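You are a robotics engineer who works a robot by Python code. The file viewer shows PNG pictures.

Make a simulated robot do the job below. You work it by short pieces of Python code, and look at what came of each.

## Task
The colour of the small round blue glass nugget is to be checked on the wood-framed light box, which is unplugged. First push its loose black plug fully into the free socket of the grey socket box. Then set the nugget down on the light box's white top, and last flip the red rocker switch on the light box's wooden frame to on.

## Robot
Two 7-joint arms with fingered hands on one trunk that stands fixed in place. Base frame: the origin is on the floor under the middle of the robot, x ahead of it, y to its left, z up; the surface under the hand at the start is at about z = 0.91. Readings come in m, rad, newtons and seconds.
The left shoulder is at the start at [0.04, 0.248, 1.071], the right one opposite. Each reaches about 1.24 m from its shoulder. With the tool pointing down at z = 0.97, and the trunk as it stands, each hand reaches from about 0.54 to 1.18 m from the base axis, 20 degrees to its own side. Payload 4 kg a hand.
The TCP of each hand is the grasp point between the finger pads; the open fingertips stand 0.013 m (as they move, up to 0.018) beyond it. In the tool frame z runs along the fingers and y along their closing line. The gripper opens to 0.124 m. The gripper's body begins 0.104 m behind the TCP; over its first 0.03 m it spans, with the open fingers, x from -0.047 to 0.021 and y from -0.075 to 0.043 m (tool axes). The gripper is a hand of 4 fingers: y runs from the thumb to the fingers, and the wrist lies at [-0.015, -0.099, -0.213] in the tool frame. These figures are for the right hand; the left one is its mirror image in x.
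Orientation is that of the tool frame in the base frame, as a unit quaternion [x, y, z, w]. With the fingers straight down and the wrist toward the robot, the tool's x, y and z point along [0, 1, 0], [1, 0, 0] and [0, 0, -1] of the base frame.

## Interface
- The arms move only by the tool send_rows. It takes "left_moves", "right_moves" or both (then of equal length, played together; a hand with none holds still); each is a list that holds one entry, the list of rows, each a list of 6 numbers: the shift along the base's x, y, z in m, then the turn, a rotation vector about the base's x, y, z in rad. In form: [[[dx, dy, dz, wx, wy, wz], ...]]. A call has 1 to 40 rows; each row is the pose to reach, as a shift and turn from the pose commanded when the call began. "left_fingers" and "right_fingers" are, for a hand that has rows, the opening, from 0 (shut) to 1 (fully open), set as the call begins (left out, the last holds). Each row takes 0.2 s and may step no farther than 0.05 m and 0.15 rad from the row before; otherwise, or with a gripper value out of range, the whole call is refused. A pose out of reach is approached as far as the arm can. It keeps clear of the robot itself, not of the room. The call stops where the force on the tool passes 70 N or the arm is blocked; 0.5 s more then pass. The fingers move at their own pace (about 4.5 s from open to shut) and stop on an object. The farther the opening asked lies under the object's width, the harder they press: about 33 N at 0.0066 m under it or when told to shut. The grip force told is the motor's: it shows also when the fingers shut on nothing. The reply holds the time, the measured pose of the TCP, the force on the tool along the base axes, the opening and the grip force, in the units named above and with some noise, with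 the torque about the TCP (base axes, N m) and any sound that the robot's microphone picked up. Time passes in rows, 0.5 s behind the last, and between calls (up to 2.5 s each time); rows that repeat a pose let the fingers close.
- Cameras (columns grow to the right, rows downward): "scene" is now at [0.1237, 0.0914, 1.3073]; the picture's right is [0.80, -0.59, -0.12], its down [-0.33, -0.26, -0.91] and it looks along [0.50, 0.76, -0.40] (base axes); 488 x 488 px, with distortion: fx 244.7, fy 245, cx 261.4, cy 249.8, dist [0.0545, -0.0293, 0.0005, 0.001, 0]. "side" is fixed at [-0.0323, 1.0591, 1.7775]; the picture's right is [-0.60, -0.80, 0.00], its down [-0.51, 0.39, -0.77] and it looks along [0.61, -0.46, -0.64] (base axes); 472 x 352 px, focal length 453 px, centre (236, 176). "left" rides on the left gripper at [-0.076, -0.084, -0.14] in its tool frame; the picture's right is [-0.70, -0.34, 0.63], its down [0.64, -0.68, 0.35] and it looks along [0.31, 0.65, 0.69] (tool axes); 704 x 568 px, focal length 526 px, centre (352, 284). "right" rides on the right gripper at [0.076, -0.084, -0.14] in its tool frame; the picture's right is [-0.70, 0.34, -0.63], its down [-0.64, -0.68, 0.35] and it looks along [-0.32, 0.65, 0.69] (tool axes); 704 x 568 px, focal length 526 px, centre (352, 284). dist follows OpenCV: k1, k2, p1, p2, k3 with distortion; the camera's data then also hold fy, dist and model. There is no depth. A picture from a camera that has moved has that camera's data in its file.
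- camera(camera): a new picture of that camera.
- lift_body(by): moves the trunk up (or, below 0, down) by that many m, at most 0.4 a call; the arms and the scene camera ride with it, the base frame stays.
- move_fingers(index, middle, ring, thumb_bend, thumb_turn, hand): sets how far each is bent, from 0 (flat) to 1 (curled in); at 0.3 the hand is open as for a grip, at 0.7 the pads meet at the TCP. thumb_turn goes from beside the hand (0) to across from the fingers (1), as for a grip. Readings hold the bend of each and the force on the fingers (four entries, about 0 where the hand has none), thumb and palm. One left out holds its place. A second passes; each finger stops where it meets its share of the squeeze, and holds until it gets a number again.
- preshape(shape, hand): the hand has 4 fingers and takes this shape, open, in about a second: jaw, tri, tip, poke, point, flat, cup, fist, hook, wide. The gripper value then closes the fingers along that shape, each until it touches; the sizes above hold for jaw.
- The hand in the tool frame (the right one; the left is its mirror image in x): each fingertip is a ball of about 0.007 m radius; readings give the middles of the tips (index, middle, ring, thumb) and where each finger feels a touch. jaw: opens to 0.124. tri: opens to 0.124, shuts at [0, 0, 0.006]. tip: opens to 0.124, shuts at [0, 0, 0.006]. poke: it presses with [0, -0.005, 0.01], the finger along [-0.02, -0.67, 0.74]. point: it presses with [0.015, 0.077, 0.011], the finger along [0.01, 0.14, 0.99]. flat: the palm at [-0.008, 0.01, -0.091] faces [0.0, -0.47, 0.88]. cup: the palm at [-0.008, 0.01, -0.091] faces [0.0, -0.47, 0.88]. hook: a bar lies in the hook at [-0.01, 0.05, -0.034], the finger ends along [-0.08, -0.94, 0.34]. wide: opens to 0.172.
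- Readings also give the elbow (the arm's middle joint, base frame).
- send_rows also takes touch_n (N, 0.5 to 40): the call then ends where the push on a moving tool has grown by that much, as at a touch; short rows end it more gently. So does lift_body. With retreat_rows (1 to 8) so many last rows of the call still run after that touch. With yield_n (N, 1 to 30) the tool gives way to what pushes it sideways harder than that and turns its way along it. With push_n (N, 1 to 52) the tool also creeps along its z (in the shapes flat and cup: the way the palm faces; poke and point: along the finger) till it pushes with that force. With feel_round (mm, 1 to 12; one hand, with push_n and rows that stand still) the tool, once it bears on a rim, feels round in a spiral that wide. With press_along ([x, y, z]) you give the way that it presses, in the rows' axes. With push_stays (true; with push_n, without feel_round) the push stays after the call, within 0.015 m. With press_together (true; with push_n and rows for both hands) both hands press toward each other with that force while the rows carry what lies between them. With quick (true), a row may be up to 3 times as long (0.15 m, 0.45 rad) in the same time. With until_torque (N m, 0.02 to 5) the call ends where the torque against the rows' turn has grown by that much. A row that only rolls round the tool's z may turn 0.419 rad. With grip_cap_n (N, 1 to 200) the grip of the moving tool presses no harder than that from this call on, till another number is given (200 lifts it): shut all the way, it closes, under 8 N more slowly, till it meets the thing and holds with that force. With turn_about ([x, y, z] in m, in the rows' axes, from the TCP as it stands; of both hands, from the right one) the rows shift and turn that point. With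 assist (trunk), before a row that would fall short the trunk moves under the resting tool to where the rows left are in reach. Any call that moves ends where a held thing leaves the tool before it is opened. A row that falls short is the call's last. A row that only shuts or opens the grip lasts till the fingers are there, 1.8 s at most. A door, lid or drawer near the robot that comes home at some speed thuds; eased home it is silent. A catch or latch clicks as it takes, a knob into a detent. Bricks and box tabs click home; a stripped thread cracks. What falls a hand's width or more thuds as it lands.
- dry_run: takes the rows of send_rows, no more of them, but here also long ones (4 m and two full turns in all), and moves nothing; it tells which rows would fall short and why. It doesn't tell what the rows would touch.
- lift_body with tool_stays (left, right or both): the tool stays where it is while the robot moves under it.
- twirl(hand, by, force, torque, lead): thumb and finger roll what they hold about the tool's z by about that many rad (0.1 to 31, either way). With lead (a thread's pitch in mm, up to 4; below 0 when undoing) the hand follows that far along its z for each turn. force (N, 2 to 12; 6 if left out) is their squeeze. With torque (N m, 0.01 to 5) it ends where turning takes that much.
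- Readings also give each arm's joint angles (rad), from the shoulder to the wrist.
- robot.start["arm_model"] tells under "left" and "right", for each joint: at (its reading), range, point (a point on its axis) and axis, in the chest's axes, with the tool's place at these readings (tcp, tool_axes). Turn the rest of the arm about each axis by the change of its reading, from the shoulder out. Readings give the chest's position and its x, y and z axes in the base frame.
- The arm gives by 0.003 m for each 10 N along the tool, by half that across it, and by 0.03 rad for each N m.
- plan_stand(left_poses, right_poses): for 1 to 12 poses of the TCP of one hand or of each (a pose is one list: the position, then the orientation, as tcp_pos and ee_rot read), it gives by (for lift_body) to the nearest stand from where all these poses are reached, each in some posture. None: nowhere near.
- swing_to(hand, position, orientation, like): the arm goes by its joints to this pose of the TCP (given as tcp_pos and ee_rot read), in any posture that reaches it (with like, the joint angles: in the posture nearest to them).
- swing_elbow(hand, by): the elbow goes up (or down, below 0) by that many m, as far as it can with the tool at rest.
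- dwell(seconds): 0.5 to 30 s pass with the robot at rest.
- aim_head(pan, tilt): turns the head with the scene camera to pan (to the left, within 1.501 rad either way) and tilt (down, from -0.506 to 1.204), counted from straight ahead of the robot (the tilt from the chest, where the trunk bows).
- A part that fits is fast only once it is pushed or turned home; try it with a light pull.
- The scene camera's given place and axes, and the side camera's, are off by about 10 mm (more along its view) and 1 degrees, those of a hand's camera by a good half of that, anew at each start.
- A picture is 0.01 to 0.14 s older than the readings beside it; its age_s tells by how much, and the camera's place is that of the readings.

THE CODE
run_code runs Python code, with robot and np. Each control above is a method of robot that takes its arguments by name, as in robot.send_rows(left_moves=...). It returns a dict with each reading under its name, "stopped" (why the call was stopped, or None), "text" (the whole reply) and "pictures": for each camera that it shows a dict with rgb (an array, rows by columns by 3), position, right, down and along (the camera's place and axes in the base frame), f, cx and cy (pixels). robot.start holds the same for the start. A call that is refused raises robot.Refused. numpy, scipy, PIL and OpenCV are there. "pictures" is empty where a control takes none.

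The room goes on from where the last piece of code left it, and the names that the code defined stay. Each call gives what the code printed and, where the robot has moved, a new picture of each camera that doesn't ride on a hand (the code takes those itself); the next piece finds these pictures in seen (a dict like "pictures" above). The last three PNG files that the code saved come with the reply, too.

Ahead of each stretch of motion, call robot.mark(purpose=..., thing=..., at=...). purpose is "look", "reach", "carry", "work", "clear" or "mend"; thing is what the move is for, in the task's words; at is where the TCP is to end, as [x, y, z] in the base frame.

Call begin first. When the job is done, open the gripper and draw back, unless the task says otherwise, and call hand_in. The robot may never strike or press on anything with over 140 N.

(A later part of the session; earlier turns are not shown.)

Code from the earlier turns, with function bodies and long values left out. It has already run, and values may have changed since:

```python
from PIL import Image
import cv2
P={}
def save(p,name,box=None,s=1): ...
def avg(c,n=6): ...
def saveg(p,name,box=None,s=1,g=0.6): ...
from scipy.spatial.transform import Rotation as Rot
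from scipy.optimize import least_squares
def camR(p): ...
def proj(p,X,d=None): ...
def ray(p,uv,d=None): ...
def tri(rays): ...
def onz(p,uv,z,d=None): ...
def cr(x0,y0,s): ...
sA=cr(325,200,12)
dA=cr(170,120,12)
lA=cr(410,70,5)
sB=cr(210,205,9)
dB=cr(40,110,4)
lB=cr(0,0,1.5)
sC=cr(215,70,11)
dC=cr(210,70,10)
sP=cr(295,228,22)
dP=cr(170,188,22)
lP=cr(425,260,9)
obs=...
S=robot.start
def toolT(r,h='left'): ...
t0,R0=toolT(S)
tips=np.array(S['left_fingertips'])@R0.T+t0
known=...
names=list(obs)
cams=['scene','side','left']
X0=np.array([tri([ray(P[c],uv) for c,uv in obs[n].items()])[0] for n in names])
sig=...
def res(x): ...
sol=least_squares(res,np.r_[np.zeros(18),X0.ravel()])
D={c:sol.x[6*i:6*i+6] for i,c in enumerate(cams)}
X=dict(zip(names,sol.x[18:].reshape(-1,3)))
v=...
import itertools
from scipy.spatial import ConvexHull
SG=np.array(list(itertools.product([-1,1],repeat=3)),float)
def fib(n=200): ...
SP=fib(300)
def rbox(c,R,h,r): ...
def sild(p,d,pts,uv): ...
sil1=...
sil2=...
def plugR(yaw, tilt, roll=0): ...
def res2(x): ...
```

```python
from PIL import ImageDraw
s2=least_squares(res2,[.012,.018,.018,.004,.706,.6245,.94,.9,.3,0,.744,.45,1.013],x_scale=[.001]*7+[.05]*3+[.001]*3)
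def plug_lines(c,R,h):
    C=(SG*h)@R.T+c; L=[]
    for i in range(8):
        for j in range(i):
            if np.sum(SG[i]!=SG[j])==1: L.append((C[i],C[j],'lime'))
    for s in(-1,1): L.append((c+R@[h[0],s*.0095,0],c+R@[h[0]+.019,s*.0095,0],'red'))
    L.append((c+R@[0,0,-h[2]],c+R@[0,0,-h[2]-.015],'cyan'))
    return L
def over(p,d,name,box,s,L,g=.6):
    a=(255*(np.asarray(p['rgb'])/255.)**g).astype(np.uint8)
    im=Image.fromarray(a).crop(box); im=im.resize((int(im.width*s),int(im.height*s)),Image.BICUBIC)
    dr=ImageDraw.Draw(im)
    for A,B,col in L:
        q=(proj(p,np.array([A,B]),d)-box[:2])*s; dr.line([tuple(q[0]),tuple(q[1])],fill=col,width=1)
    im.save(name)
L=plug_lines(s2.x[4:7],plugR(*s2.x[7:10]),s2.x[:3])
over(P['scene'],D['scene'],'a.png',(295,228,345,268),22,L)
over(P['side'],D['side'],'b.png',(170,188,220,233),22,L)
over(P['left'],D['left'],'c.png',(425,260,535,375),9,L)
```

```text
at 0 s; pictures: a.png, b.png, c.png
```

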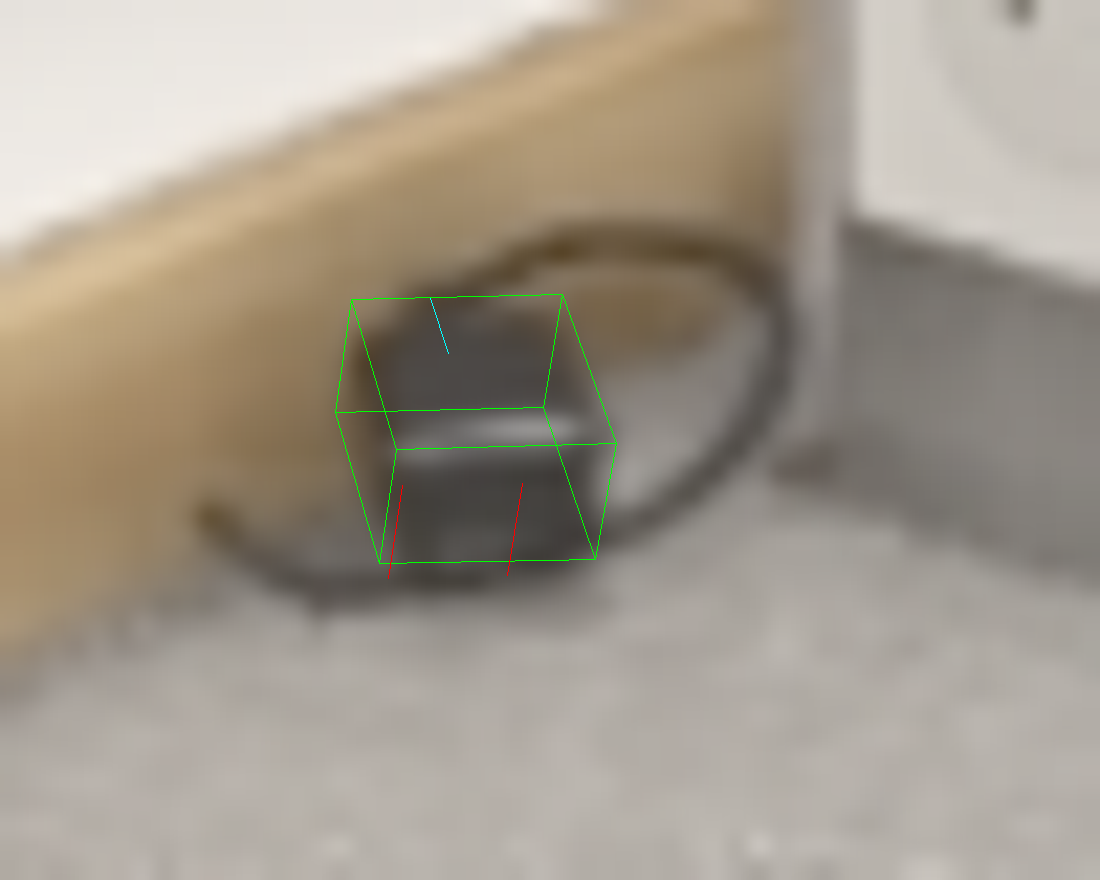

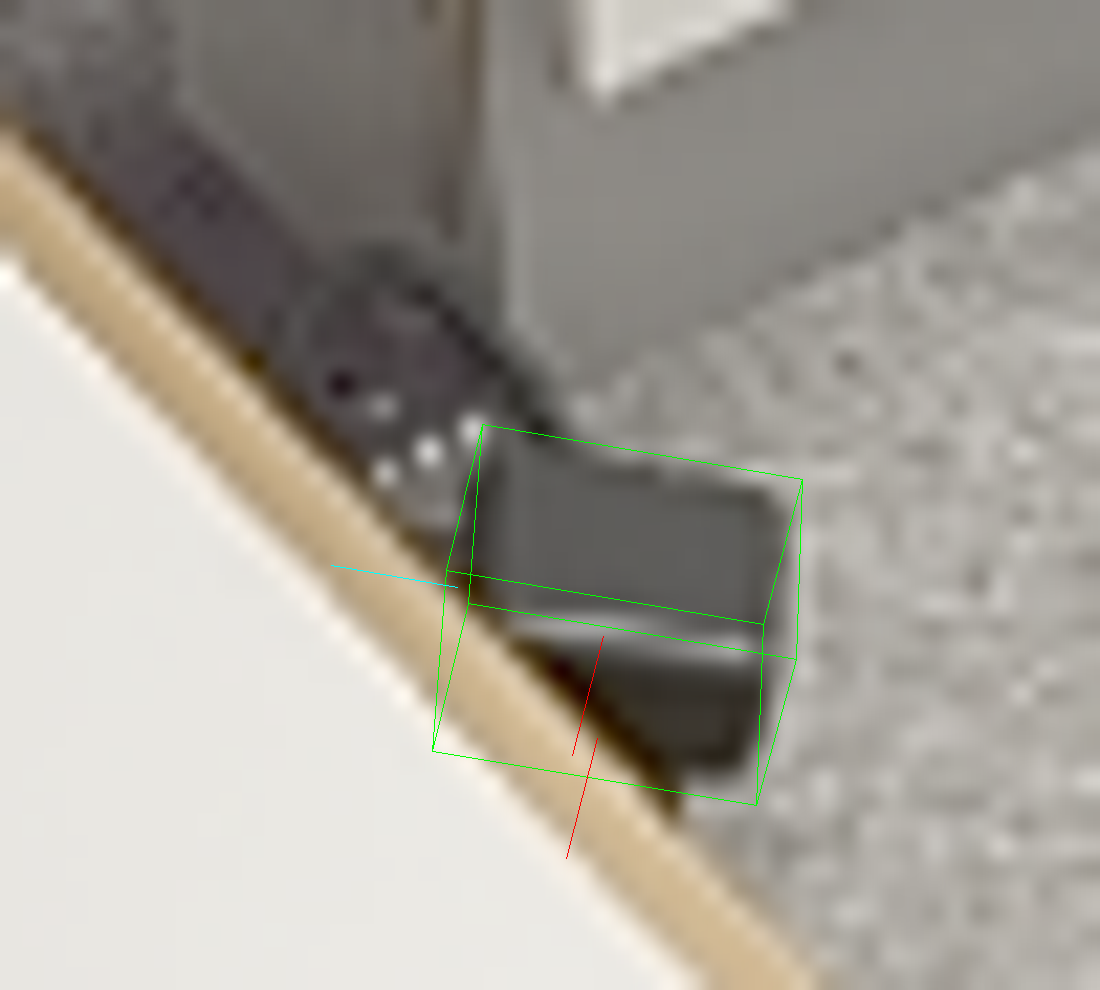

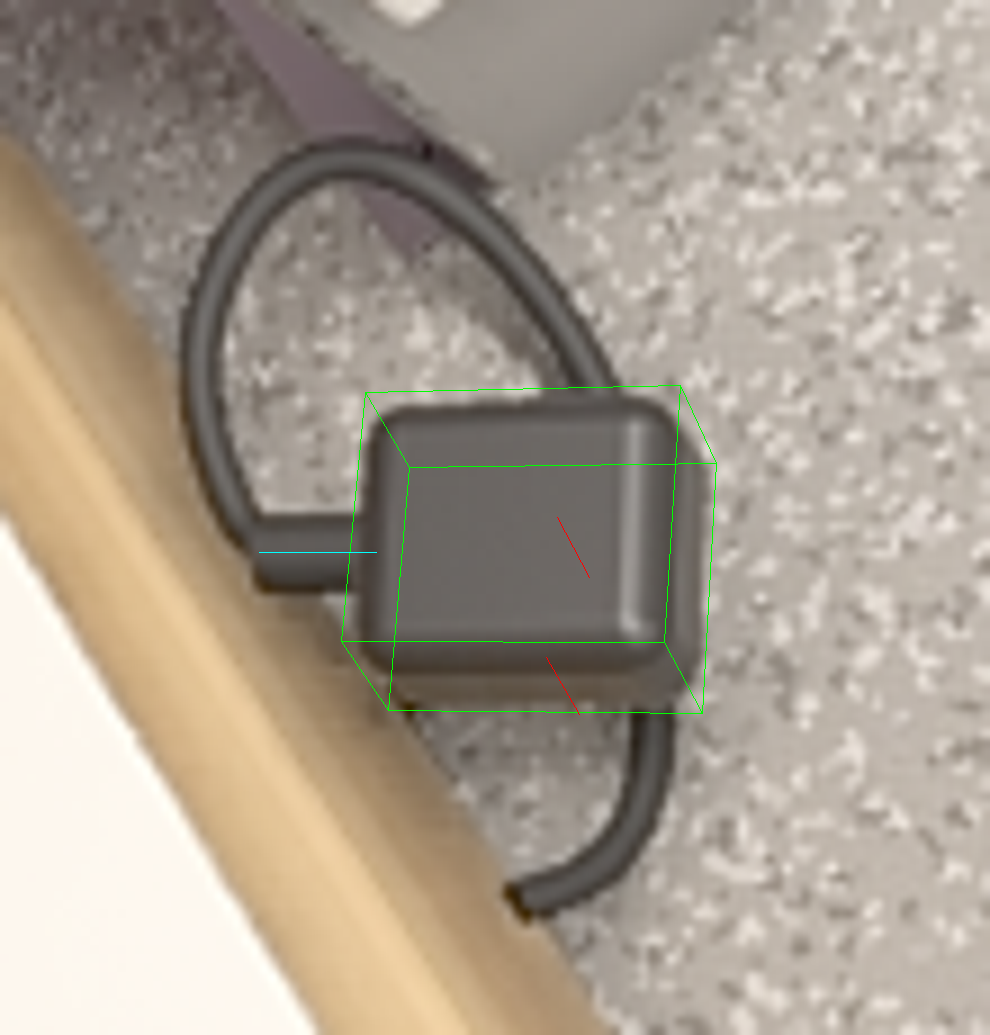

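```python
from scipy.spatial.transform import Slerp
pc=s2.x[4:7].copy(); pR=plugR(*s2.x[7:10]); ph=s2.x[:3].copy(); prad=s2.x[3]
print(pR, 'pin tips',[pc+pR@[ph[0]+.019,s*.0095,0] for s in(-1,1)])
def G(th):  # tool axes in plug frame
    z=np.array([np.cos(th),0,-np.sin(th)]); y=np.array([0,1.,0]); return np.array([np.cross(y,z),y,z]).T
cmd=[t0.copy(),R0.copy()]
def rowof(p,R,c=None):
    c=c or cmd
    return [float(v) for v in np.r_[p-c[0],Rot.from_matrix(R@c[1].T).as_rotvec()]]
def slerp(Ra,Rb,s): return Rot.from_rotvec(s*Rot.from_matrix(Rb@Ra.T).as_rotvec()).as_matrix()@Ra
sock=(X['h1']+X['h2'])/2
for thd in [15,25]:
    g=G(np.radians(thd)); Rg=pR@g; Rs=g
    print(thd,Rg,np.degrees(Rot.from_matrix(Rs@Rg.T).magnitude()))
    W=[(pc-.1*Rg[:,2],Rg),(pc,Rg),(pc+[-.02,-.03,.05],Rg)]
    a=W[-1][0]; b=sock+[-.06,0,0]
    for s in np.linspace(0,1,7)[1:]: W.append((a+(b-a)*s,slerp(Rg,Rs,s)))
    W.append((sock+[-.012,0,0],Rs))
    r=robot.dry_run(left_moves=[[rowof(*w) for w in W]])
    print(r)
```

```text
[[ 0.0651  0.8155 -0.5751]
 [ 0.2503 -0.5713 -0.7817]
 [-0.966  -0.0931 -0.2413]] pin tips [array([0.6995, 0.6384, 0.9159]), array([0.715 , 0.6276, 0.9142])]
15 [[ 0.5387  0.8155  0.2117]
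 [ 0.6902 -0.5713  0.4441]
 [ 0.4831 -0.0931 -0.8706]] 150.8971518244001
{'stopped': None, 'text': 'every row is in reach\nleft fingertips at the last pose, as now bent (base frame): [[0.749, 0.621, 1.022], [0.744, 0.621, 1.005], [0.735, 0.622, 0.99], [0.743, 0.483, 1.015]]', 'every row is in reach': '', 'left fingertips at the last pose, as now bent (base frame)': [[0.749, 0.621, 1.022], [0.744, 0.621, 1.005], [0.735, 0.622, 0.99], [0.743, 0.483, 1.015]], 'pictures': {}}
25 [[ 0.4938  0.8155  0.302 ]
 [ 0.6026 -0.5713  0.5572]
 [ 0.6269 -0.0931 -0.7735]] 150.8971518244001
{'stopped': None, 'text': 'every row is in reach\nleft fingertips at the last pose, as now bent (base frame): [[0.75, 0.621, 1.02], [0.743, 0.621, 1.005], [0.731, 0.622, 0.992], [0.743, 0.483, 1.015]]', 'every row is in reach': '', 'left fingertips at the last pose, as now bent (base frame)': [[0.75, 0.621, 1.02], [0.743, 0.621, 1.005], [0.731, 0.622, 0.992], [0.743, 0.483, 1.015]], 'pictures': {}}
at 0 s; pictures: scene, side
```

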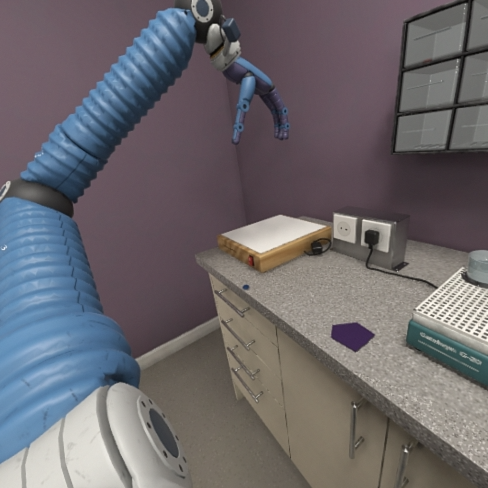

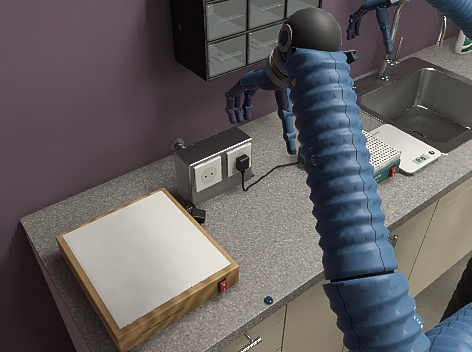

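```python
AM=S['arm_model']['left']
def fk(q,r=S):
    pts=np.array(AM['point'],float); ax=np.array(AM['axis'],float); tcp=np.array(AM['tcp'],float); T=np.array(AM['tool_axes'],float).T
    for i in range(7):
        R=Rot.from_rotvec(ax[i]/np.linalg.norm(ax[i])*(q[i]-AM['at'][i])).as_matrix(); o=pts[i].copy()
        pts[i+1:]=(pts[i+1:]-o)@R.T+o; ax[i+1:]=ax[i+1:]@R.T; tcp=R@(tcp-o)+o; T=R@T
    C=np.array(r['chest axes']).T; cp=np.array(r['chest position'])
    return pts@C.T+cp, C@tcp+cp, C@T
rng=np.array(AM['range'])
def ik(p,R,q0,r=S):
    def f(q):
        _,t,T=fk(q,r); return np.r_[(t-p)*100,Rot.from_matrix(T@R.T).as_rotvec()*30,(q-q0)*.1]
    s=least_squares(f,np.clip(q0,rng[:,0]+.03,rng[:,1]-.03),bounds=(rng[:,0]+.02,rng[:,1]-.02)); return s.x,s.cost
q=np.array(S['left_joint angles']); print(fk(q)[1],fk(q)[0][3])
g=G(np.radians(22)); Rg=pR@g; Rs=g
W=[(t0+(pc-.1*Rg[:,2]-t0)*s,slerp(R0,Rg,s)) for s in np.linspace(0,1,7)[1:]]+[(pc,Rg),(pc+[-.02,-.03,.05],Rg)]
a=W[-1][0]; b=sock+[-.06,0,0]
for s in np.linspace(0,1,7)[1:]: W.append((a+(b-a)*s,slerp(Rg,Rs,s)))
for p,R in W:
    q,c=ik(p,R,q); pts=fk(q)[0]; print(np.round(q,2),round(c,3),'elb',pts[3].round(2),'wr',pts[5].round(2),pts[6].round(2))
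for n,a,b in [('thMCP',sC(326,400),lB(500,689)),('thIP',sC(277,631),lB(671,817)),('PIP',sC(771,453),lB(401,279)),('DIP',sC(797,616),lB(478,326))]:
    Xp,e=tri([ray(P['scene'],a,D['scene']),ray(P['left'],b,D['left'])]); print(n,(Xp-t0)@R0,e)
sc=np.array([sP(*q) for q in [(203,515),(260,570),(330,595),(420,583),(520,560),(620,530),(700,480),(760,400),(780,330),(750,270),(680,243),(600,238),(520,262),(440,303)]])
scd=np.concatenate([np.linspace(sc[i],sc[i+1],20) for i in range(len(sc)-1)])
for q_ in [(580,885),(635,820),(655,720),(595,385),(530,280),(440,190),(330,160),(230,260),(200,400)]:
    rl=ray(P['left'],lP(*q_),D['left']); c=[tri([ray(P['scene'],u,D['scene']),rl]) for u in scd]
    e=np.array([k[1][0] for k in c]); idx=[i for i in range(1,len(e)-1) if e[i]<=e[i-1] and e[i]<e[i+1] and e[i]<1]
    print(q_,[c[i][0].round(3) for i in idx][:4])
```

```text
[0.4851 0.5863 1.3144] [0.0314 0.7427 1.2328]
[ 0.33  1.82  0.48  1.87  1.76 -1.5   0.26] 0.0 elb [0.04 0.75 1.22] wr [0.42 0.59 1.47] [0.45 0.59 1.43]
[ 0.27  1.8   0.45  1.92  1.68 -1.41  0.16] 0.0 elb [0.06 0.75 1.21] wr [0.45 0.58 1.42] [0.48 0.58 1.38]
[ 0.2   1.79  0.42  1.97  1.6  -1.3   0.07] 0.0 elb [0.07 0.75 1.2 ] wr [0.47 0.56 1.37] [0.51 0.57 1.33]
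[ 0.11  1.81  0.39  2.    1.51 -1.19 -0.01] 0.0 elb [0.08 0.75 1.2 ] wr [0.5  0.55 1.32] [0.54 0.55 1.28]
[ 0.01  1.83  0.37  2.01  1.42 -1.06 -0.07] 0.0 elb [0.09 0.75 1.21] wr [0.52 0.54 1.27] [0.56 0.54 1.23]
[-0.11  1.87  0.36  2.02  1.31 -0.92 -0.12] 0.0 elb [0.11 0.74 1.22] wr [0.55 0.53 1.21] [0.58 0.53 1.18]
[-0.23  1.84  0.32  1.93  1.24 -0.78 -0.16] 0.0 elb [0.13 0.75 1.2 ] wr [0.57 0.58 1.13] [0.61 0.58 1.1 ]
[-0.14  1.84  0.34  1.99  1.28 -0.88 -0.15] 0.0 elb [0.11 0.75 1.21] wr [0.55 0.55 1.18] [0.59 0.55 1.15]
[-0.12  1.71  0.39  2.02  1.12 -0.87  0.27] 0.001 elb [0.09 0.76 1.14] wr [0.53 0.56 1.17] [0.58 0.57 1.14]
[-0.11  1.59  0.41  2.07  0.89 -0.88  0.75] 0.001 elb [0.08 0.77 1.09] wr [0.51 0.56 1.15] [0.56 0.57 1.13]
[-0.07  1.51  0.38  2.13  0.65 -0.94  1.27] 0.002 elb [0.07 0.77 1.05] wr [0.49 0.55 1.13] [0.54 0.56 1.11]
[ 0.18  1.39  0.15  2.19  0.44 -1.11  1.7 ] 0.002 elb [0.08 0.76 0.98] wr [0.48 0.53 1.1 ] [0.53 0.55 1.09]
[ 0.34  1.17  0.06  2.23  0.26 -1.36  1.98] 0.001 elb [0.11 0.73 0.88] wr [0.48 0.49 1.09] [0.53 0.52 1.07]
[ 0.46  0.97  0.01  2.25  0.1  -1.59  2.24] 0.001 elb [0.17 0.68 0.8 ] wr [0.49 0.45 1.08] [0.53 0.49 1.06]
thMCP [-0.014  -0.0436 -0.0608] [np.float64(0.0), np.float64(0.0)]
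thIP [-0.0106 -0.0591 -0.0238] [np.float64(0.3), np.float64(0.3)]
PIP [-0.0175  0.0639 -0.0482] [np.float64(1.1), np.float64(1.1)]
DIP [-0.016   0.0697 -0.0176] [np.float64(0.8), np.float64(0.8)]
(580, 885) [array([0.674, 0.648, 0.928])]
(635, 820) [array([0.68 , 0.639, 0.922])]
(655, 720) [array([0.69 , 0.63 , 0.921])]
(595, 385) [array([0.729, 0.61 , 0.926]), array([0.693, 0.6  , 0.985])]
(530, 280) [array([0.743, 0.608, 0.933]), array([0.711, 0.599, 0.981])]
(440, 190) [array([0.755, 0.608, 0.944]), array([0.738, 0.604, 0.968])]
(330, 160) []
(230, 260) [array([0.793, 0.644, 0.911]), array([0.76 , 0.633, 0.956])]
(200, 400) [array([0.795, 0.665, 0.886]), array([0.748, 0.647, 0.954])]
at 0 s; pictures: none, as the robot has not moved
```

```python
def rd(r,keys=('time','left_tcp_pos','left_ee_rot','left_wrist_force','left_moment','left_grip_width','left_gripper_force','left_bend','left_finger forces','left_fingertips','left_joint angles','left_elbow')):
    print('\n'.join(l for l in r['text'].split('\n') if not l.startswith(('right','chest axes','head','trunk'))))
def ease(n):
    s=np.arange(1,n+1)/n; return 0.25*s+0.75*(.5-.5*np.cos(np.pi*s))
def bez(pts,s):
    pts=[np.array(p,float) for p in pts]
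    while len(pts)>1: pts=[a+(b-a)*s for a,b in zip(pts[:-1],pts[1:])]
    return pts[0]
def path(p,R,n,via=()):
    return [(bez([cmd[0],*via,p],s),slerp(cmd[1],R,s)) for s in ease(n)]
LOG=[]
def send(W,show=True,**kw):
    global last
    r=robot.send_rows(left_moves=[[rowof(*w) for w in W]],**kw); last=r; LOG.append(r)
    if r['stopped'] or 'push_n' in kw or 'yield_n' in kw: cmd[0],cmd[1]=toolT(r)
    else: cmd[0],cmd[1]=np.array(W[-1][0]),np.array(W[-1][1])
    if show:
        rd(r); t,R=toolT(r); print('stopped',r['stopped'],'err mm',1000*(t-W[-1][0]),'deg',np.degrees(Rot.from_matrix(R@W[-1][1].T).as_rotvec()))
    return r
robot.mark(purpose='reach',thing='loose black plug',at=[float(v) for v in pc])
r=robot.preshape(shape='tri',hand='left'); rd(r)
pre=pc-.075*Rg[:,2]
r=send(path(pre,Rg,16,via=[pc-.22*Rg[:,2]]),left_fingers=0.40)
print(r['pictures'].keys())
V1={'r':r,'left':avg('left',6),'scene':avg('scene',6),'side':avg('side',6)}
saveg(V1['left'],'a.png',None,1.6,.8)
```

```text
time: 0.9
left_tcp_pos: [0.4918, 0.5918, 1.3083]
left_ee_rot: [0.707, 0.707, -0.002, 0.0]
left_wrist_force: [-0.6, -0.1, -0.7]
left_moment: [0.04, 0.0, -0.04]
left_grip_width: 0.1238
left_gripper_force: 0.1
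left_shape: tri
left_bend: [0.3, 0.3, 0.94, 0.3, 0.98]
left_finger forces: [0.0, 0.1, 0.0, 0.1, 0.0, 0.0]
left_fingertips: [[-0.0089, 0.069, 0.0046], [0.0088, 0.0691, 0.0051], [0.0238, -0.0098, -0.065], [0.0009, -0.0687, 0.0013]]
left_joint angles: [0.387, 1.85, 0.508, 1.817, 1.84, -1.593, 0.372]
left_elbow: [0.0311, 0.7421, 1.2352]
chest position: [0.0041, 0.003, 1.0741]
time: 5.3
left_tcp_pos: [0.6823, 0.5844, 1.0072]
left_ee_rot: [0.849, 0.425, 0.255, -0.181]
left_wrist_force: [-0.1, -0.8, -0.1]
left_moment: [0.02, -0.02, -0.01]
left_grip_width: 0.05
left_gripper_force: 0.1
left_shape: tri
left_bend: [0.54, 0.54, 0.95, 0.54, 1.0]
left_finger forces: [0.0, 0.1, 0.0, 0.0, 0.1, 0.1]
left_fingertips: [[-0.0092, 0.0312, 0.0046], [0.0078, 0.032, 0.0046], [0.0238, -0.0101, -0.0667], [-0.0001, -0.0329, 0.0069]]
left_joint angles: [-0.098, 1.859, 0.33, 2.019, 1.288, -0.906, -0.12]
left_elbow: [0.1097, 0.7441, 1.2154]
left joints allow a turn about the tool's z of: [3.142, -2.793]
chest position: [0.0058, 0.0033, 1.0736]
stopped None err mm [-2.2647 -1.6081  2.3941] deg [ 0.0114 -0.1803 -0.1153]
dict_keys([])
at 5 s; pictures: scene, side, a.png
```

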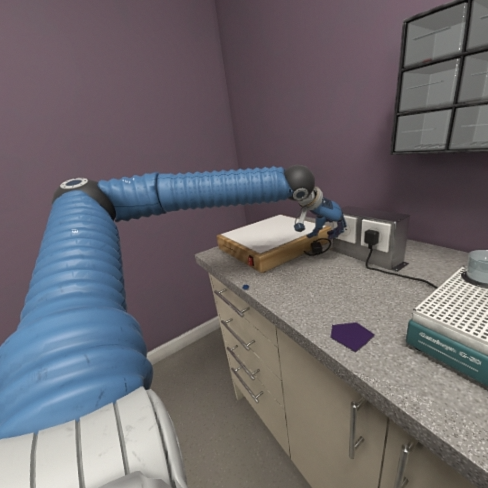

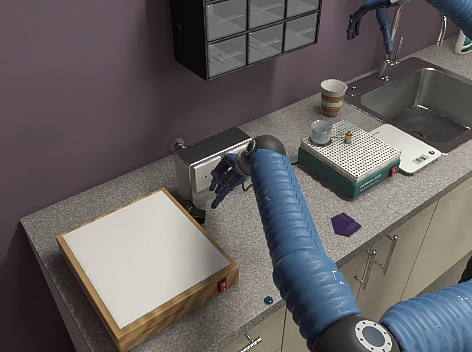

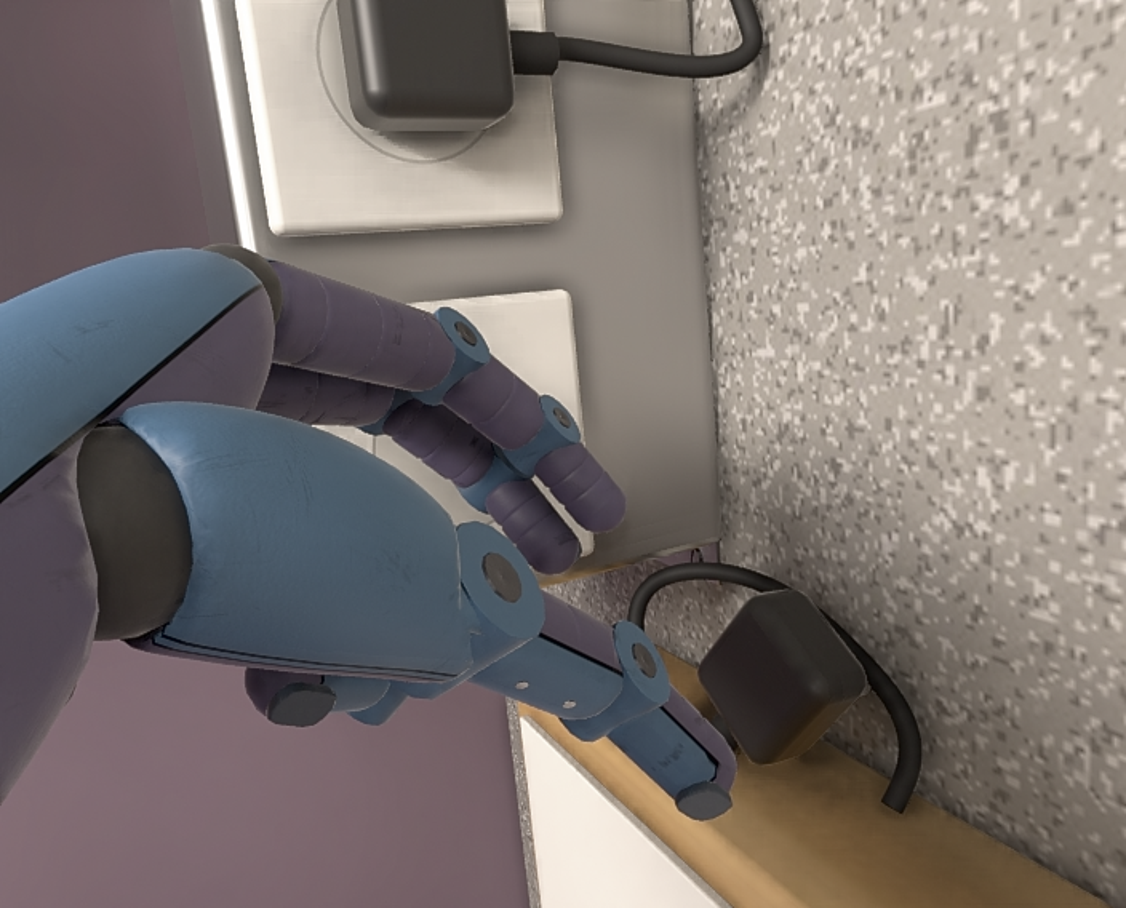

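```python
r=robot.camera(camera='left'); print(r.keys()); print(r['text'])
print({k:v for k,v in V1['left'].items() if k!='rgb'})
def cross(Xp,s=.002,col='red'): return [(Xp-s*e,Xp+s*e,col) for e in np.eye(3)]
L=plug_lines(pc,pR,ph)+sum([cross(X[n]) for n in ['cord','p1br','p1bl','p2bl','B']],[])
over(V1['left'],D['left'],'a.png',(410,345,590,525),6,L,.5)
over(V1['left'],D['left'],'b.png',(140,0,380,200),5,L,.8)
over(V1['left'],D['left'],'c.png',(280,260,480,520),4,L,.7)
```

```text
dict_keys(['stopped', 'text', 'taken', 'pictures'])
taken
{'position': array([0.536 , 0.5104, 1.0832]), 'right': array([-0.4518,  0.0866, -0.8879]), 'down': array([-0.1315,  0.9779,  0.1622]), 'along': array([ 0.8824,  0.1901, -0.4304]), 'f': 526.4, 'cx': 352.0, 'cy': 284.0, 'age_s': 0.047}
at 5 s; pictures: a.png, b.png, c.png
```

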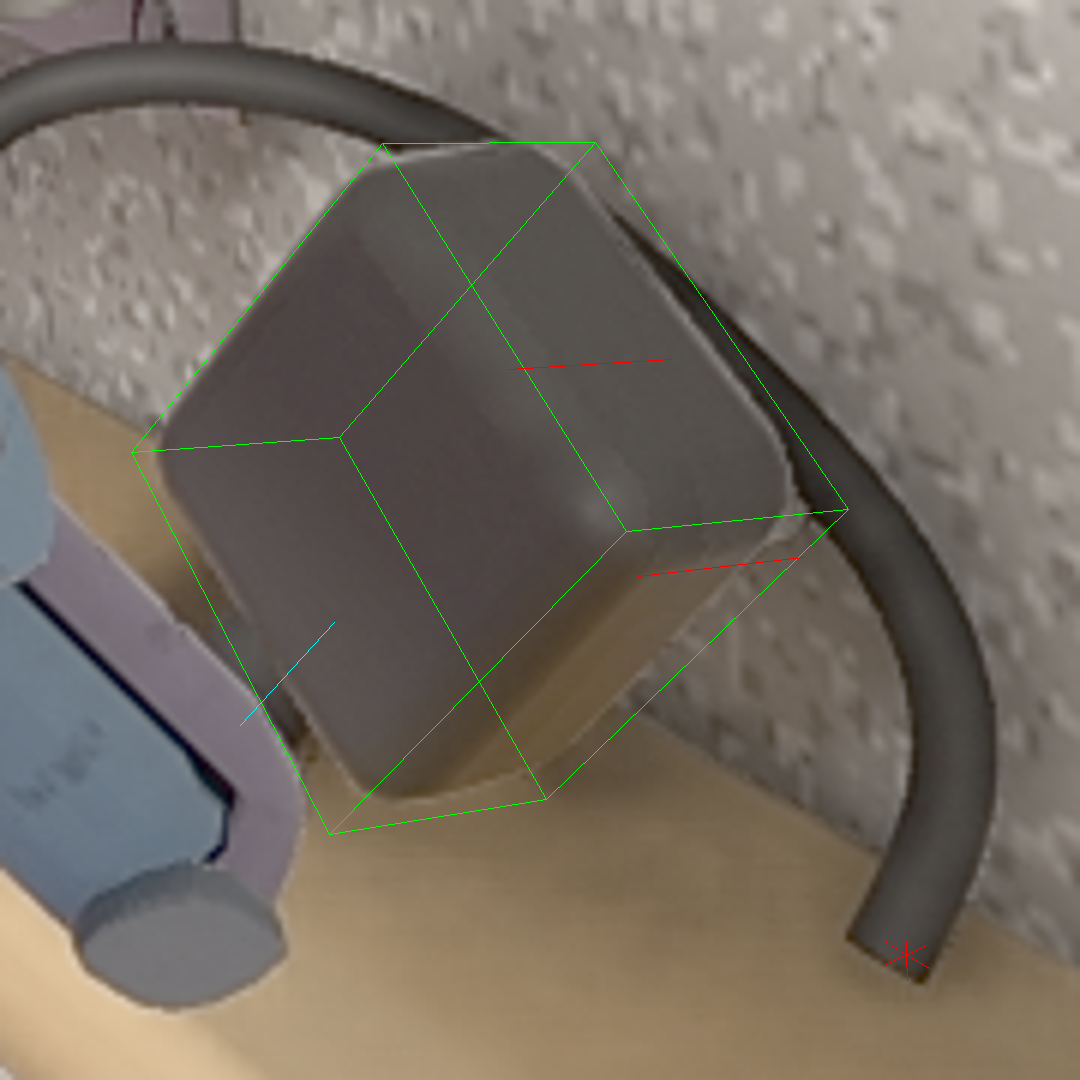

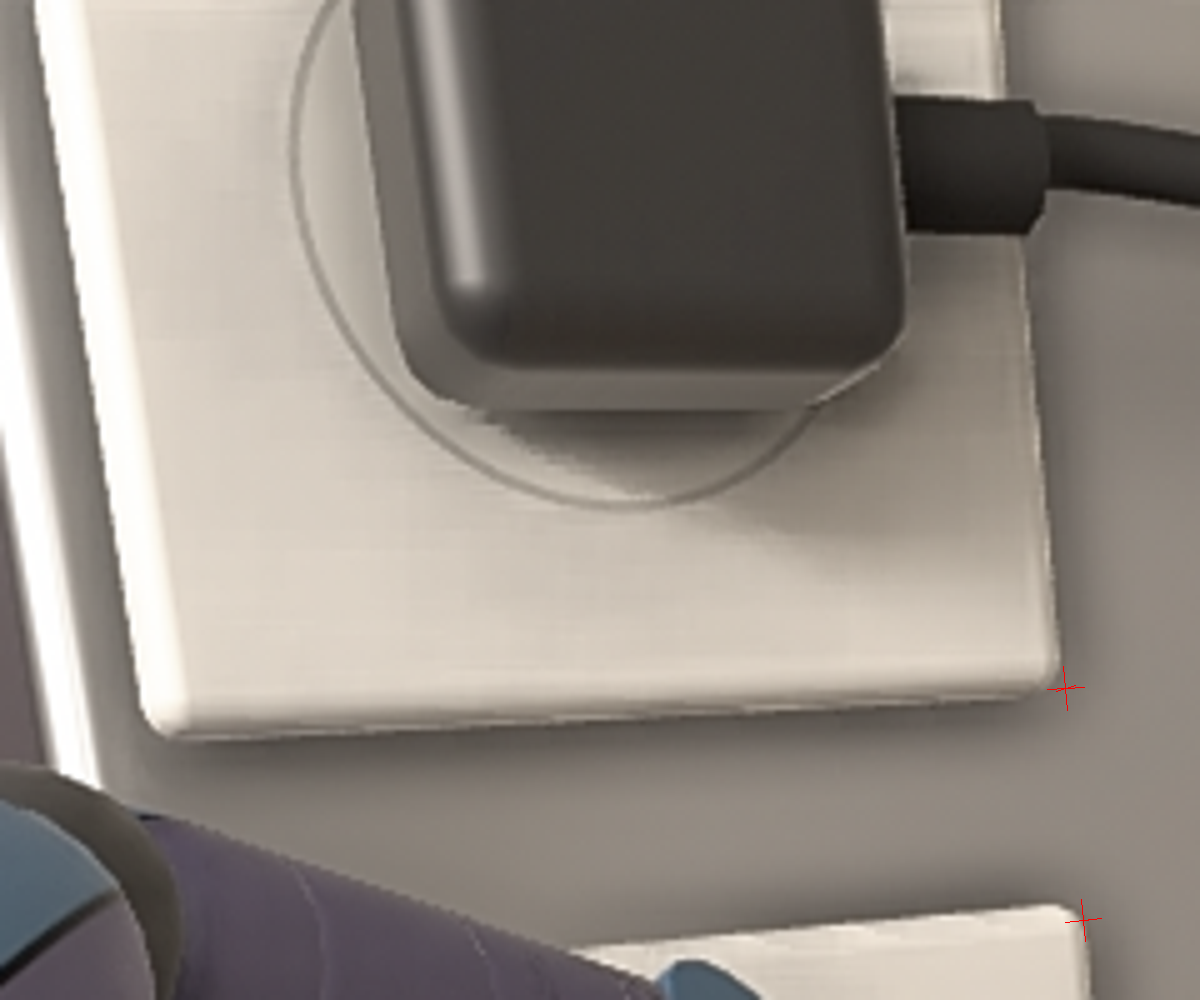

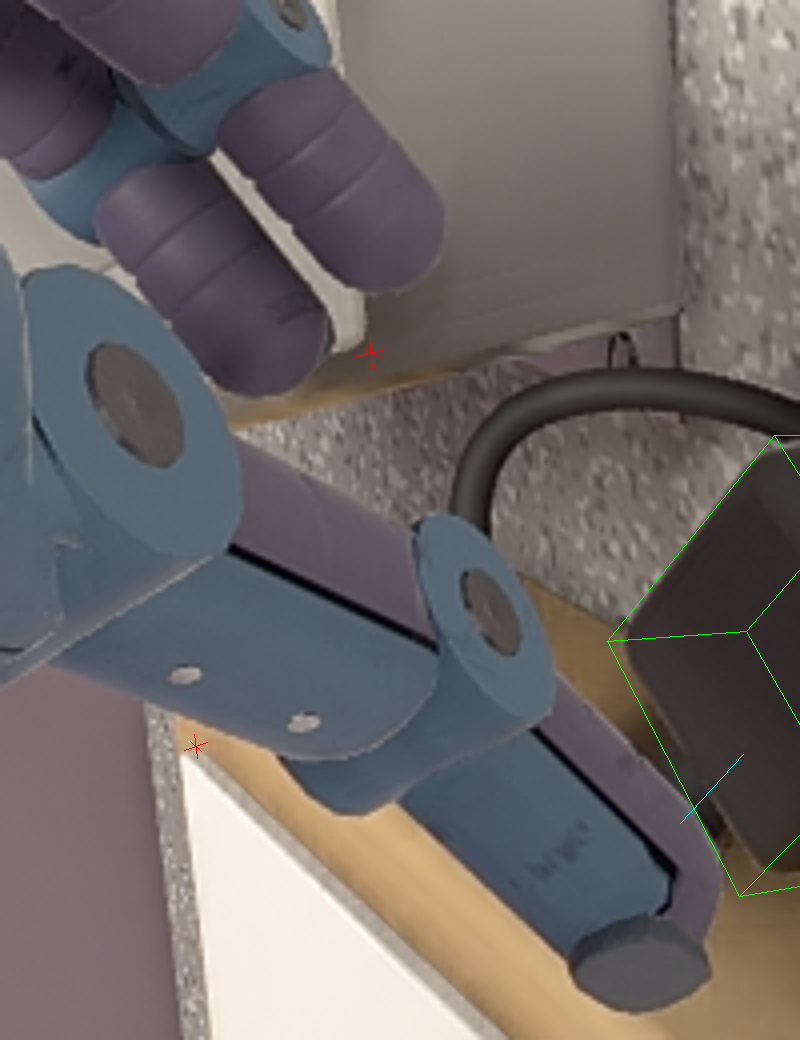

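```python
a1=cr(410,345,6); b1=cr(140,0,5); c1=cr(280,260,4)
VW={'scene':(P['scene'],'scene'),'side':(P['side'],'side'),'left':(P['left'],'left'),'l1':(V1['left'],'left')}
obs['cord']['l1']=a1(884,960); obs['p2bl']['l1']=b1(1058,692); obs['p1br']['l1']=b1(1082,903); obs['p1bl']['l1']=c1(367,345); obs['B']['l1']=c1(180,752)
sil1['l1']=[a1(*q) for q in [(160,455),(172,420),(225,348),(290,265),(350,190),(385,164),(440,153),(520,142),(560,165),(620,232),(700,330),(770,425),(788,490),(775,527),(700,612),(620,697),(560,752),(520,775),(440,795),(390,799),(350,773),(310,705),(230,575),(175,495)]]
sil2['l1']=[b1(*q) for q in [(355,20),(372,170),(395,325),(412,372),(450,401),(520,410),(650,410),(780,409),(840,385),(890,350),(906,290),(887,30)]]
# camera in tool (nominal)
camT=R0.T@(P['left']['position']-t0); camRt=R0.T@camR(P['left'])
def tool_from_cam(p):
    R=camR(p)@camRt.T; return p['position']-R@camT,R
t1,R1=tool_from_cam(V1['left']); print(t1,pre,toolT(V1['r'])[0],np.degrees(Rot.from_matrix(R1@Rg.T).as_rotvec()))
tp=np.array(V1['r']['left_fingertips'])@R1.T+t1
known+= [(tp[0],'l1',c1(372,222)),(tp[1],'l1',c1(256,325))]
def resB(x):
    D={c:x[6*i:6*i+6] for i,c in enumerate(cams)}; n=len(names)*3; X=dict(zip(names,x[18:18+n].reshape(-1,3))); y=x[18+n:]
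    r=[]
    for n in names:
        for v,uv in obs[n].items(): r+=list((proj(VW[v][0],X[n],D[VW[v][1]])-uv)/(1 if (n in('sw','foot') or v=='l1') else .4))
    for Xk,v,uv in known: r+=list((proj(VW[v][0],Xk,D[VW[v][1]])-uv)/(1.5 if VW[v][1]=='left' else .6))
    for c in cams: r+=list(D[c]/sig[c])
    for n in 'BCD': r.append((X[n][2]-X['A'][2])/.0003)
    for n in ['p1br','p2bl','p2br']: r.append((X[n][2]-X['p1bl'][2])/.0005)
    r.append((X['h1'][2]-X['h2'][2])/.0003)
    p1=rbox(y[4:7],plugR(*y[7:10]),y[:3],y[3]); p2=rbox(y[10:13],np.eye(3),y[:3],y[3])
    for pts,sl in((p1,sil1),(p2,sil2)):
        for v in sl: r+=list(sild(VW[v][0],D[VW[v][1]],pts,sl[v])/.5)
    return np.array(r)
xb=np.r_[sol.x,s2.x]
sb=least_squares(resB,xb,x_scale='jac',max_nfev=15)
D={c:sb.x[6*i:6*i+6] for i,c in enumerate(cams)}; X=dict(zip(names,sb.x[18:18+3*len(names)].reshape(-1,3))); y=sb.x[18+3*len(names):]
print(sb.cost,len(sb.fun),D)
for n in names: print(n,X[n])
print(y[:7],np.degrees(y[7:10]),y[10:])
for Xk,v,uv in known: print(v,proj(VW[v][0],Xk,D[VW[v][1]])-uv)
```

```text
[0.682  0.5839 1.0097] [0.6846 0.586  1.0048] [0.6823 0.5844 1.0072] [ 0.01   -0.1259 -0.0442]
65.29749340896886 235 {'scene': array([ 0.0044,  0.0027, -0.006 , -0.0069, -0.0021, -0.0095]), 'side': array([ 0.0012, -0.003 ,  0.011 ,  0.0026, -0.0013, -0.0046]), 'left': array([-0.004 ,  0.0053, -0.0085,  0.0102, -0.0015,  0.0057])}
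h1 [0.7556 0.5624 1.0139]
h2 [0.7559 0.5435 1.0139]
p1bl [0.7562 0.5932 0.9734]
p1br [0.7569 0.511  0.9735]
p2bl [0.7565 0.4902 0.9737]
p2br [0.7577 0.4086 0.9732]
A [0.808  0.9366 0.9828]
B [0.8099 0.6679 0.9828]
C [0.5015 0.6673 0.9828]
D [0.4996 0.9361 0.9828]
nug [0.4124 0.6311 0.9175]
sw [0.4822 0.7032 0.9516]
cord [0.6759 0.6532 0.9334]
foot [0.7705 0.3812 0.9173]
[0.0115 0.0175 0.0196 0.0059 0.706  0.6241 0.9441] [54.6634 12.4702  0.1494] [0.7446 0.4495 1.0138]
scene [-0.5264  0.107 ]
scene [-0.2612  0.1192]
scene [ 0.1661 -0.0161]
scene [ 0.0352 -0.1635]
side [-0.1825  0.0773]
side [-0.0142  0.3779]
side [0.1157 0.2316]
side [-0.366  -0.4885]
left [-0.7284  1.4147]
left [ 0.3848 -0.4223]
left [-2.3495 -0.0723]
l1 [ 1.9385 -0.6688]
l1 [ 0.0192 -0.7243]
at 5 s; pictures: none, as the robot has not moved
```

```python
print(camT,camRt.T,P['left']['position'],S['pictures'].keys())
for i in range(3):
    p=robot.camera(camera='left')['pictures']['left']; print(p['position'],p['along'])
r=robot.dwell(seconds=0.5); print(r['text'])
p=robot.camera(camera='left')['pictures']['left']; print(p['position'],p['along'],tool_from_cam(p)[0])
print(robot.dry_run(left_moves=[[[0,0,0,0,0,0]]])['text'])
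print(np.array(r['left_fingertips'])@cmd[1].T+cmd[0])
print(fk(r['left_joint angles'],r)[1], seen['scene']['position'])
```

```text
[-0.0774 -0.0837 -0.1383] [[-0.696  -0.3366  0.6342]
 [ 0.645  -0.6813  0.3462]
 [ 0.3156  0.65    0.6913]] [0.4082 0.5149 1.4468] dict_keys(['scene', 'right', 'left', 'side'])
[0.536  0.5104 1.0832] [ 0.8824  0.1901 -0.4304]
[0.536  0.5104 1.0832] [ 0.8824  0.1901 -0.4304]
[0.536  0.5104 1.0832] [ 0.8824  0.1901 -0.4304]
time: 5.8
left_tcp_pos: [0.682, 0.5844, 1.0075]
left_ee_rot: [0.849, 0.425, 0.255, -0.181]
left_wrist_force: [0.2, 0.2, -0.7]
left_mean force: [0.12, -0.14, 0.0]
left_moment: [0.01, -0.01, -0.01]
left_grip_width: 0.05
left_gripper_force: 0.1
left_shape: tri
left_bend: [0.54, 0.54, 0.95, 0.54, 1.0]
left_finger forces: [0.0, 0.0, 0.0, 0.0, 0.0, 0.1]
left_fingertips: [[-0.0092, 0.0312, 0.0046], [0.0078, 0.032, 0.0046], [0.0238, -0.0101, -0.0667], [-0.0001, -0.0329, 0.0069]]
left_joint angles: [-0.096, 1.857, 0.33, 2.019, 1.288, -0.908, -0.12]
left_elbow: [0.1124, 0.7469, 1.2165]
right_tcp_pos: [0.7308, 0.0034, 1.2448]
right_ee_rot: [0.708, 0.707, -0.001, 0.0]
right_wrist_force: [-0.6, 0.2, -0.7]
right_mean force: [-0.14, -0.08, -0.05]
right_moment: [0.01, 0.0, 0.01]
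right_grip_width: 0.1239
right_gripper_force: 0.1
right_shape: jaw
right_bend: [0.3, 0.3, 0.3, 0.3, 0.98]
right_finger forces: [0.2, 0.0, 0.0, 0.1, 0.0, 0.0]
right_fingertips: [[0.0082, 0.0693, 0.0048], [-0.009, 0.0694, 0.0049], [-0.0267, 0.0696, 0.0001], [-0.0002, -0.0691, 0.001]]
right_joint angles: [1.943, 0.368, -1.066, 1.623, 1.175, -1.909, 1.087]
right_elbow: [0.5198, -0.4049, 1.1995]
trunk travel left (down, up): [-0.233, 0.244]
chest position: [0.0058, 0.0034, 1.0736]
chest axes: [[0.989, -0.0005, -0.1481], [0.0, 1.0, -0.0032], [0.1481, 0.0032, 0.989]]
head pan, tilt: [0.941, 0.326]
[0.5357 0.5105 1.0835] [ 0.8824  0.1899 -0.4306] [0.6817 0.584  1.01  ]
every row is in reach
left fingertips at the last pose, as now bent (base frame): [[0.705, 0.563, 0.994], [0.714, 0.573, 1.004], [0.668, 0.57, 1.075], [0.658, 0.607, 1.004]]
[[0.7066 0.5648 0.9928]
 [0.7159 0.5751 1.0027]
 [0.67   0.5718 1.0734]
 [0.6596 0.6084 1.0023]]
[0.6787 0.5807 1.013 ] [0.1245 0.091  1.3072]
at 6 s; pictures: scene, side
```

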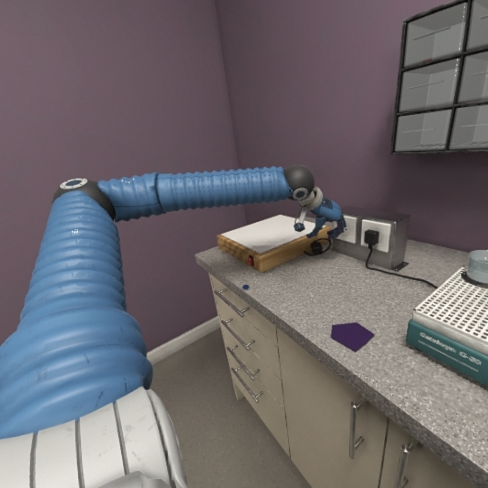

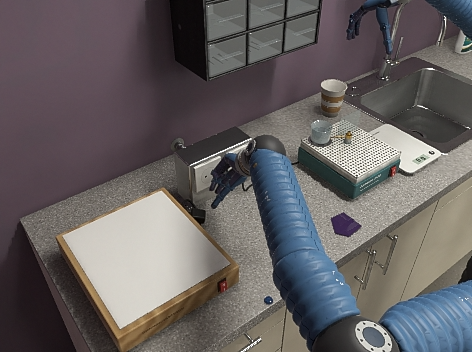

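```python
def sync(r=None):
    r=r or last
    ft=np.array(robot.dry_run(left_moves=[[[0,0,0,0,0,0]]])['left fingertips at the last pose, as now bent (base frame)'])
    d=(ft-(np.array(r['left_fingertips'])@cmd[1].T+cmd[0])).mean(0); cmd[0]=cmd[0]+d; return d
last=r
cmd[0]=cmd[0]+[-.0018,-.0018,.0014]
print(S['pictures']['left']['position'])
camT=np.array([-.076,-.0837,-.14])
TC={'position':camT,'right':camRt[:,0],'down':camRt[:,1],'along':camRt[:,2],'f':526.4,'cx':352.,'cy':284.}
VW['tool']=(TC,'left')
f0=np.array(S['left_fingertips']); f1=np.array(V1['r']['left_fingertips'])
known=known[:8]+[(f0[0],'tool',lB(512,382)),(f0[1],'tool',lB(473,421)),(f0[2],'tool',lB(425,449)),(f1[0],'tool',c1(372,222)),(f1[1],'tool',c1(256,325))]
hv=['left','l1']
def unpack(x):
    D={c:x[6*i:6*i+6] for i,c in enumerate(cams)}; n=len(names)*3; X=dict(zip(names,x[18:18+n].reshape(-1,3))); y=x[18+n:31+n]; e=x[31+n:].reshape(-1,6)
    DV={v:D[VW[v][1]]+(e[hv.index(v)] if v in hv else 0) for v in VW}
    return D,X,y,e,DV
def resB(x):
    D,X,y,e,DV=unpack(x); r=list((e/[.0007,.0007,.0007,.001,.001,.001]).ravel())
    for n in names:
        for v,uv in obs[n].items(): r+=list((proj(VW[v][0],X[n],DV[v])-uv)/(1 if (n in('sw','foot') or v=='l1') else .4))
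    for Xk,v,uv in known: r+=list((proj(VW[v][0],Xk,DV[v])-uv)/(1.5 if VW[v][1]=='left' else .8))
    for c in cams: r+=list(D[c]/sig[c])
    for n in 'BCD': r.append((X[n][2]-X['A'][2])/.0003)
    for n in ['p1br','p2bl','p2br']: r.append((X[n][2]-X['p1bl'][2])/.0005)
    r.append((X['h1'][2]-X['h2'][2])/.0003)
    p1=rbox(y[4:7],plugR(*y[7:10]),y[:3],y[3]); p2=rbox(y[10:13],np.eye(3),y[:3],y[3])
    for pts,sl in((p1,sil1),(p2,sil2)):
        for v in sl: r+=list(sild(VW[v][0],DV[v],pts,sl[v])/.5)
    return np.array(r)
sb=least_squares(resB,np.r_[sb.x,np.zeros(12)],x_scale='jac',max_nfev=15)
D,X,y,e,DV=unpack(sb.x)
print(sb.cost,len(sb.fun),D,e)
for n in names: print(n,X[n])
print(y[:7],np.degrees(y[7:10]),y[10:])
pc=y[4:7].copy(); pR=plugR(*y[7:10]); ph=y[:3].copy(); prad=y[3]
over(V1['left'],DV['l1'],'a.png',(410,345,590,525),6,plug_lines(pc,pR,ph),.5)
print([pc+pR@[ph[0]+.019,s*.0095,0] for s in(-1,1)])
```

```text
[0.4082 0.5149 1.4468]
64.81364472167172 247 {'scene': array([ 0.0054,  0.0028, -0.0081, -0.0087, -0.0042, -0.0077]), 'side': array([ 0.0015, -0.0051,  0.0083, -0.0003, -0.0014, -0.0061]), 'left': array([-0.0018,  0.0044, -0.0084,  0.0078, -0.0026,  0.0058])} [[-0.0004  0.0003 -0.0002 -0.0001 -0.0003  0.0003]
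 [-0.0001  0.0001  0.0001  0.0002  0.0001 -0.0001]]
h1 [0.7556 0.5624 1.0119]
h2 [0.7558 0.5435 1.0119]
p1bl [0.7561 0.5934 0.9713]
p1br [0.7569 0.511  0.9714]
p2bl [0.7564 0.4902 0.9715]
p2br [0.7577 0.4085 0.9711]
A [0.8075 0.9379 0.981 ]
B [0.8096 0.6684 0.981 ]
C [0.5007 0.6672 0.981 ]
D [0.4987 0.9371 0.981 ]
nug [0.411  0.6311 0.9162]
sw [0.4811 0.7035 0.9502]
cord [0.6756 0.6535 0.9312]
foot [0.7707 0.3811 0.9148]
[0.0116 0.0175 0.0197 0.0059 0.7057 0.6243 0.9419] [54.7774 12.59    0.1259] [0.7447 0.4493 1.0117]
[array([0.7017, 0.6353, 0.9121]), array([0.7172, 0.6243, 0.9121])]
at 6 s; pictures: a.png
```

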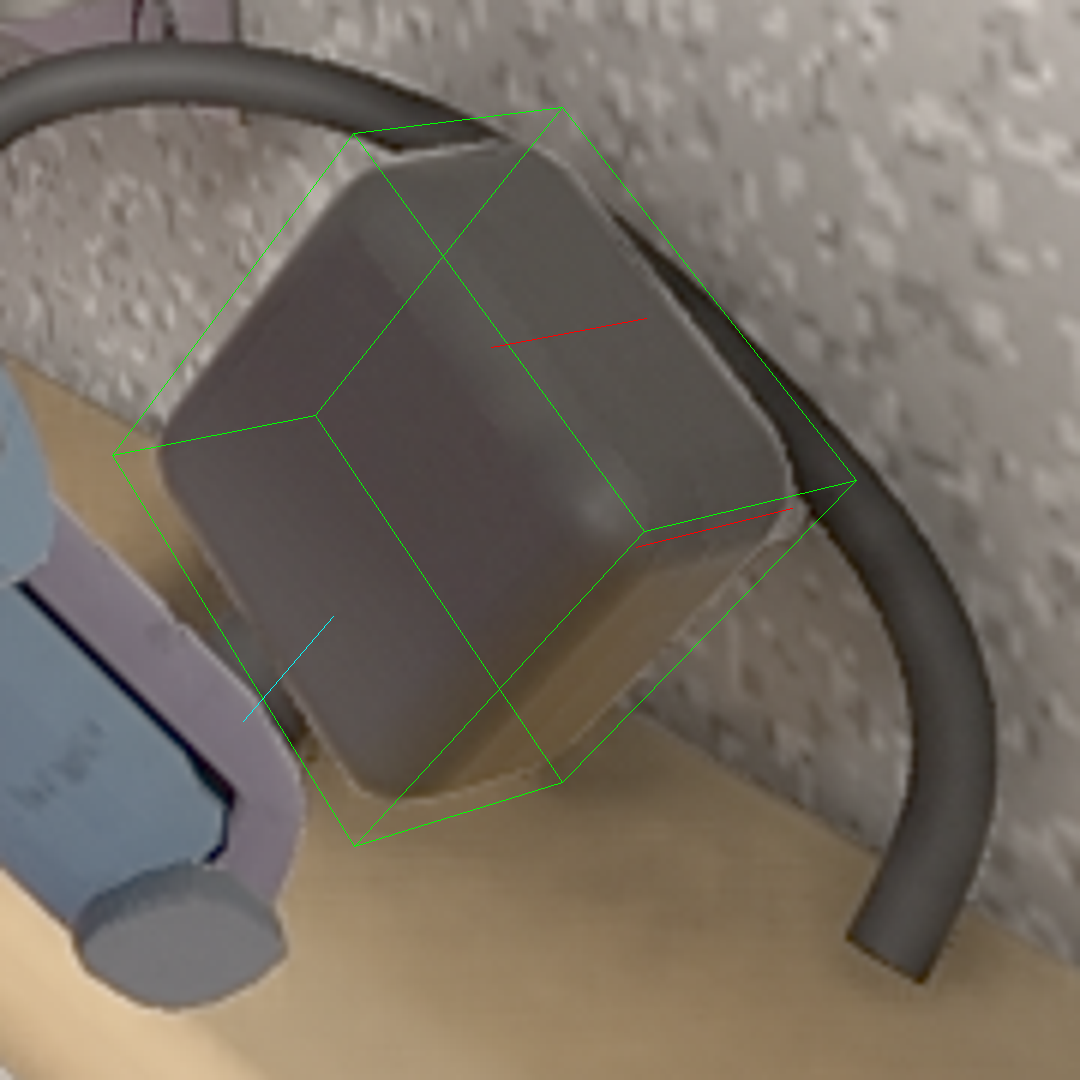

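```python
g=G(np.radians(19)); Rg=pR@g
gp=np.array([-.0004,-.0007,.0055])  # plug centre in the tool frame
tg=pc-Rg@gp
robot.mark(purpose='reach',thing='loose black plug',at=[float(v) for v in tg])
r=send(path(tg+[.0004,0,-.0006],Rg,9,via=[tg-.04*Rg[:,2]]),left_fingers=0.37)
V2={'r':r,'left':avg('left',4)}
t,R=tool_from_cam(V2['left']); print('plug in tool',R.T@(pc-t), R.T@(pc-toolT(r)[0]))
over(V2['left'],D['left'],'a.png',(270,230,570,530),3.5,plug_lines(pc,pR,ph),.5)
```

```text
time: 8.0
left_tcp_pos: [0.7057, 0.6235, 0.9468]
left_ee_rot: [0.854, 0.443, 0.242, -0.127]
left_wrist_force: [0.5, 0.4, 0.4]
left_moment: [-0.01, -0.01, 0.02]
left_grip_width: 0.0459
left_gripper_force: 0.0
left_shape: tri
left_bend: [0.55, 0.55, 0.95, 0.55, 1.0]
left_finger forces: [0.0, 0.0, 0.0, 0.1, 0.1, 0.1]
left_fingertips: [[-0.009, 0.0305, 0.0049], [0.0091, 0.0301, 0.0051], [0.0245, -0.0101, -0.066], [0.0001, -0.0308, 0.0077]]
left_joint angles: [-0.166, 1.78, 0.307, 1.929, 1.314, -0.761, -0.187]
left_elbow: [0.1101, 0.7544, 1.1751]
left joints allow a turn about the tool's z of: [2.967, -2.793]
chest position: [0.0058, 0.0037, 1.0736]
stopped None err mm [0.4893 1.6518 0.5818] deg [ 0.1157 -0.0563  0.0703]
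plug in tool [ 0.0002 -0.0013  0.0055] [-0.002  -0.0005  0.0045]
at 8 s; pictures: scene, side, a.png
```

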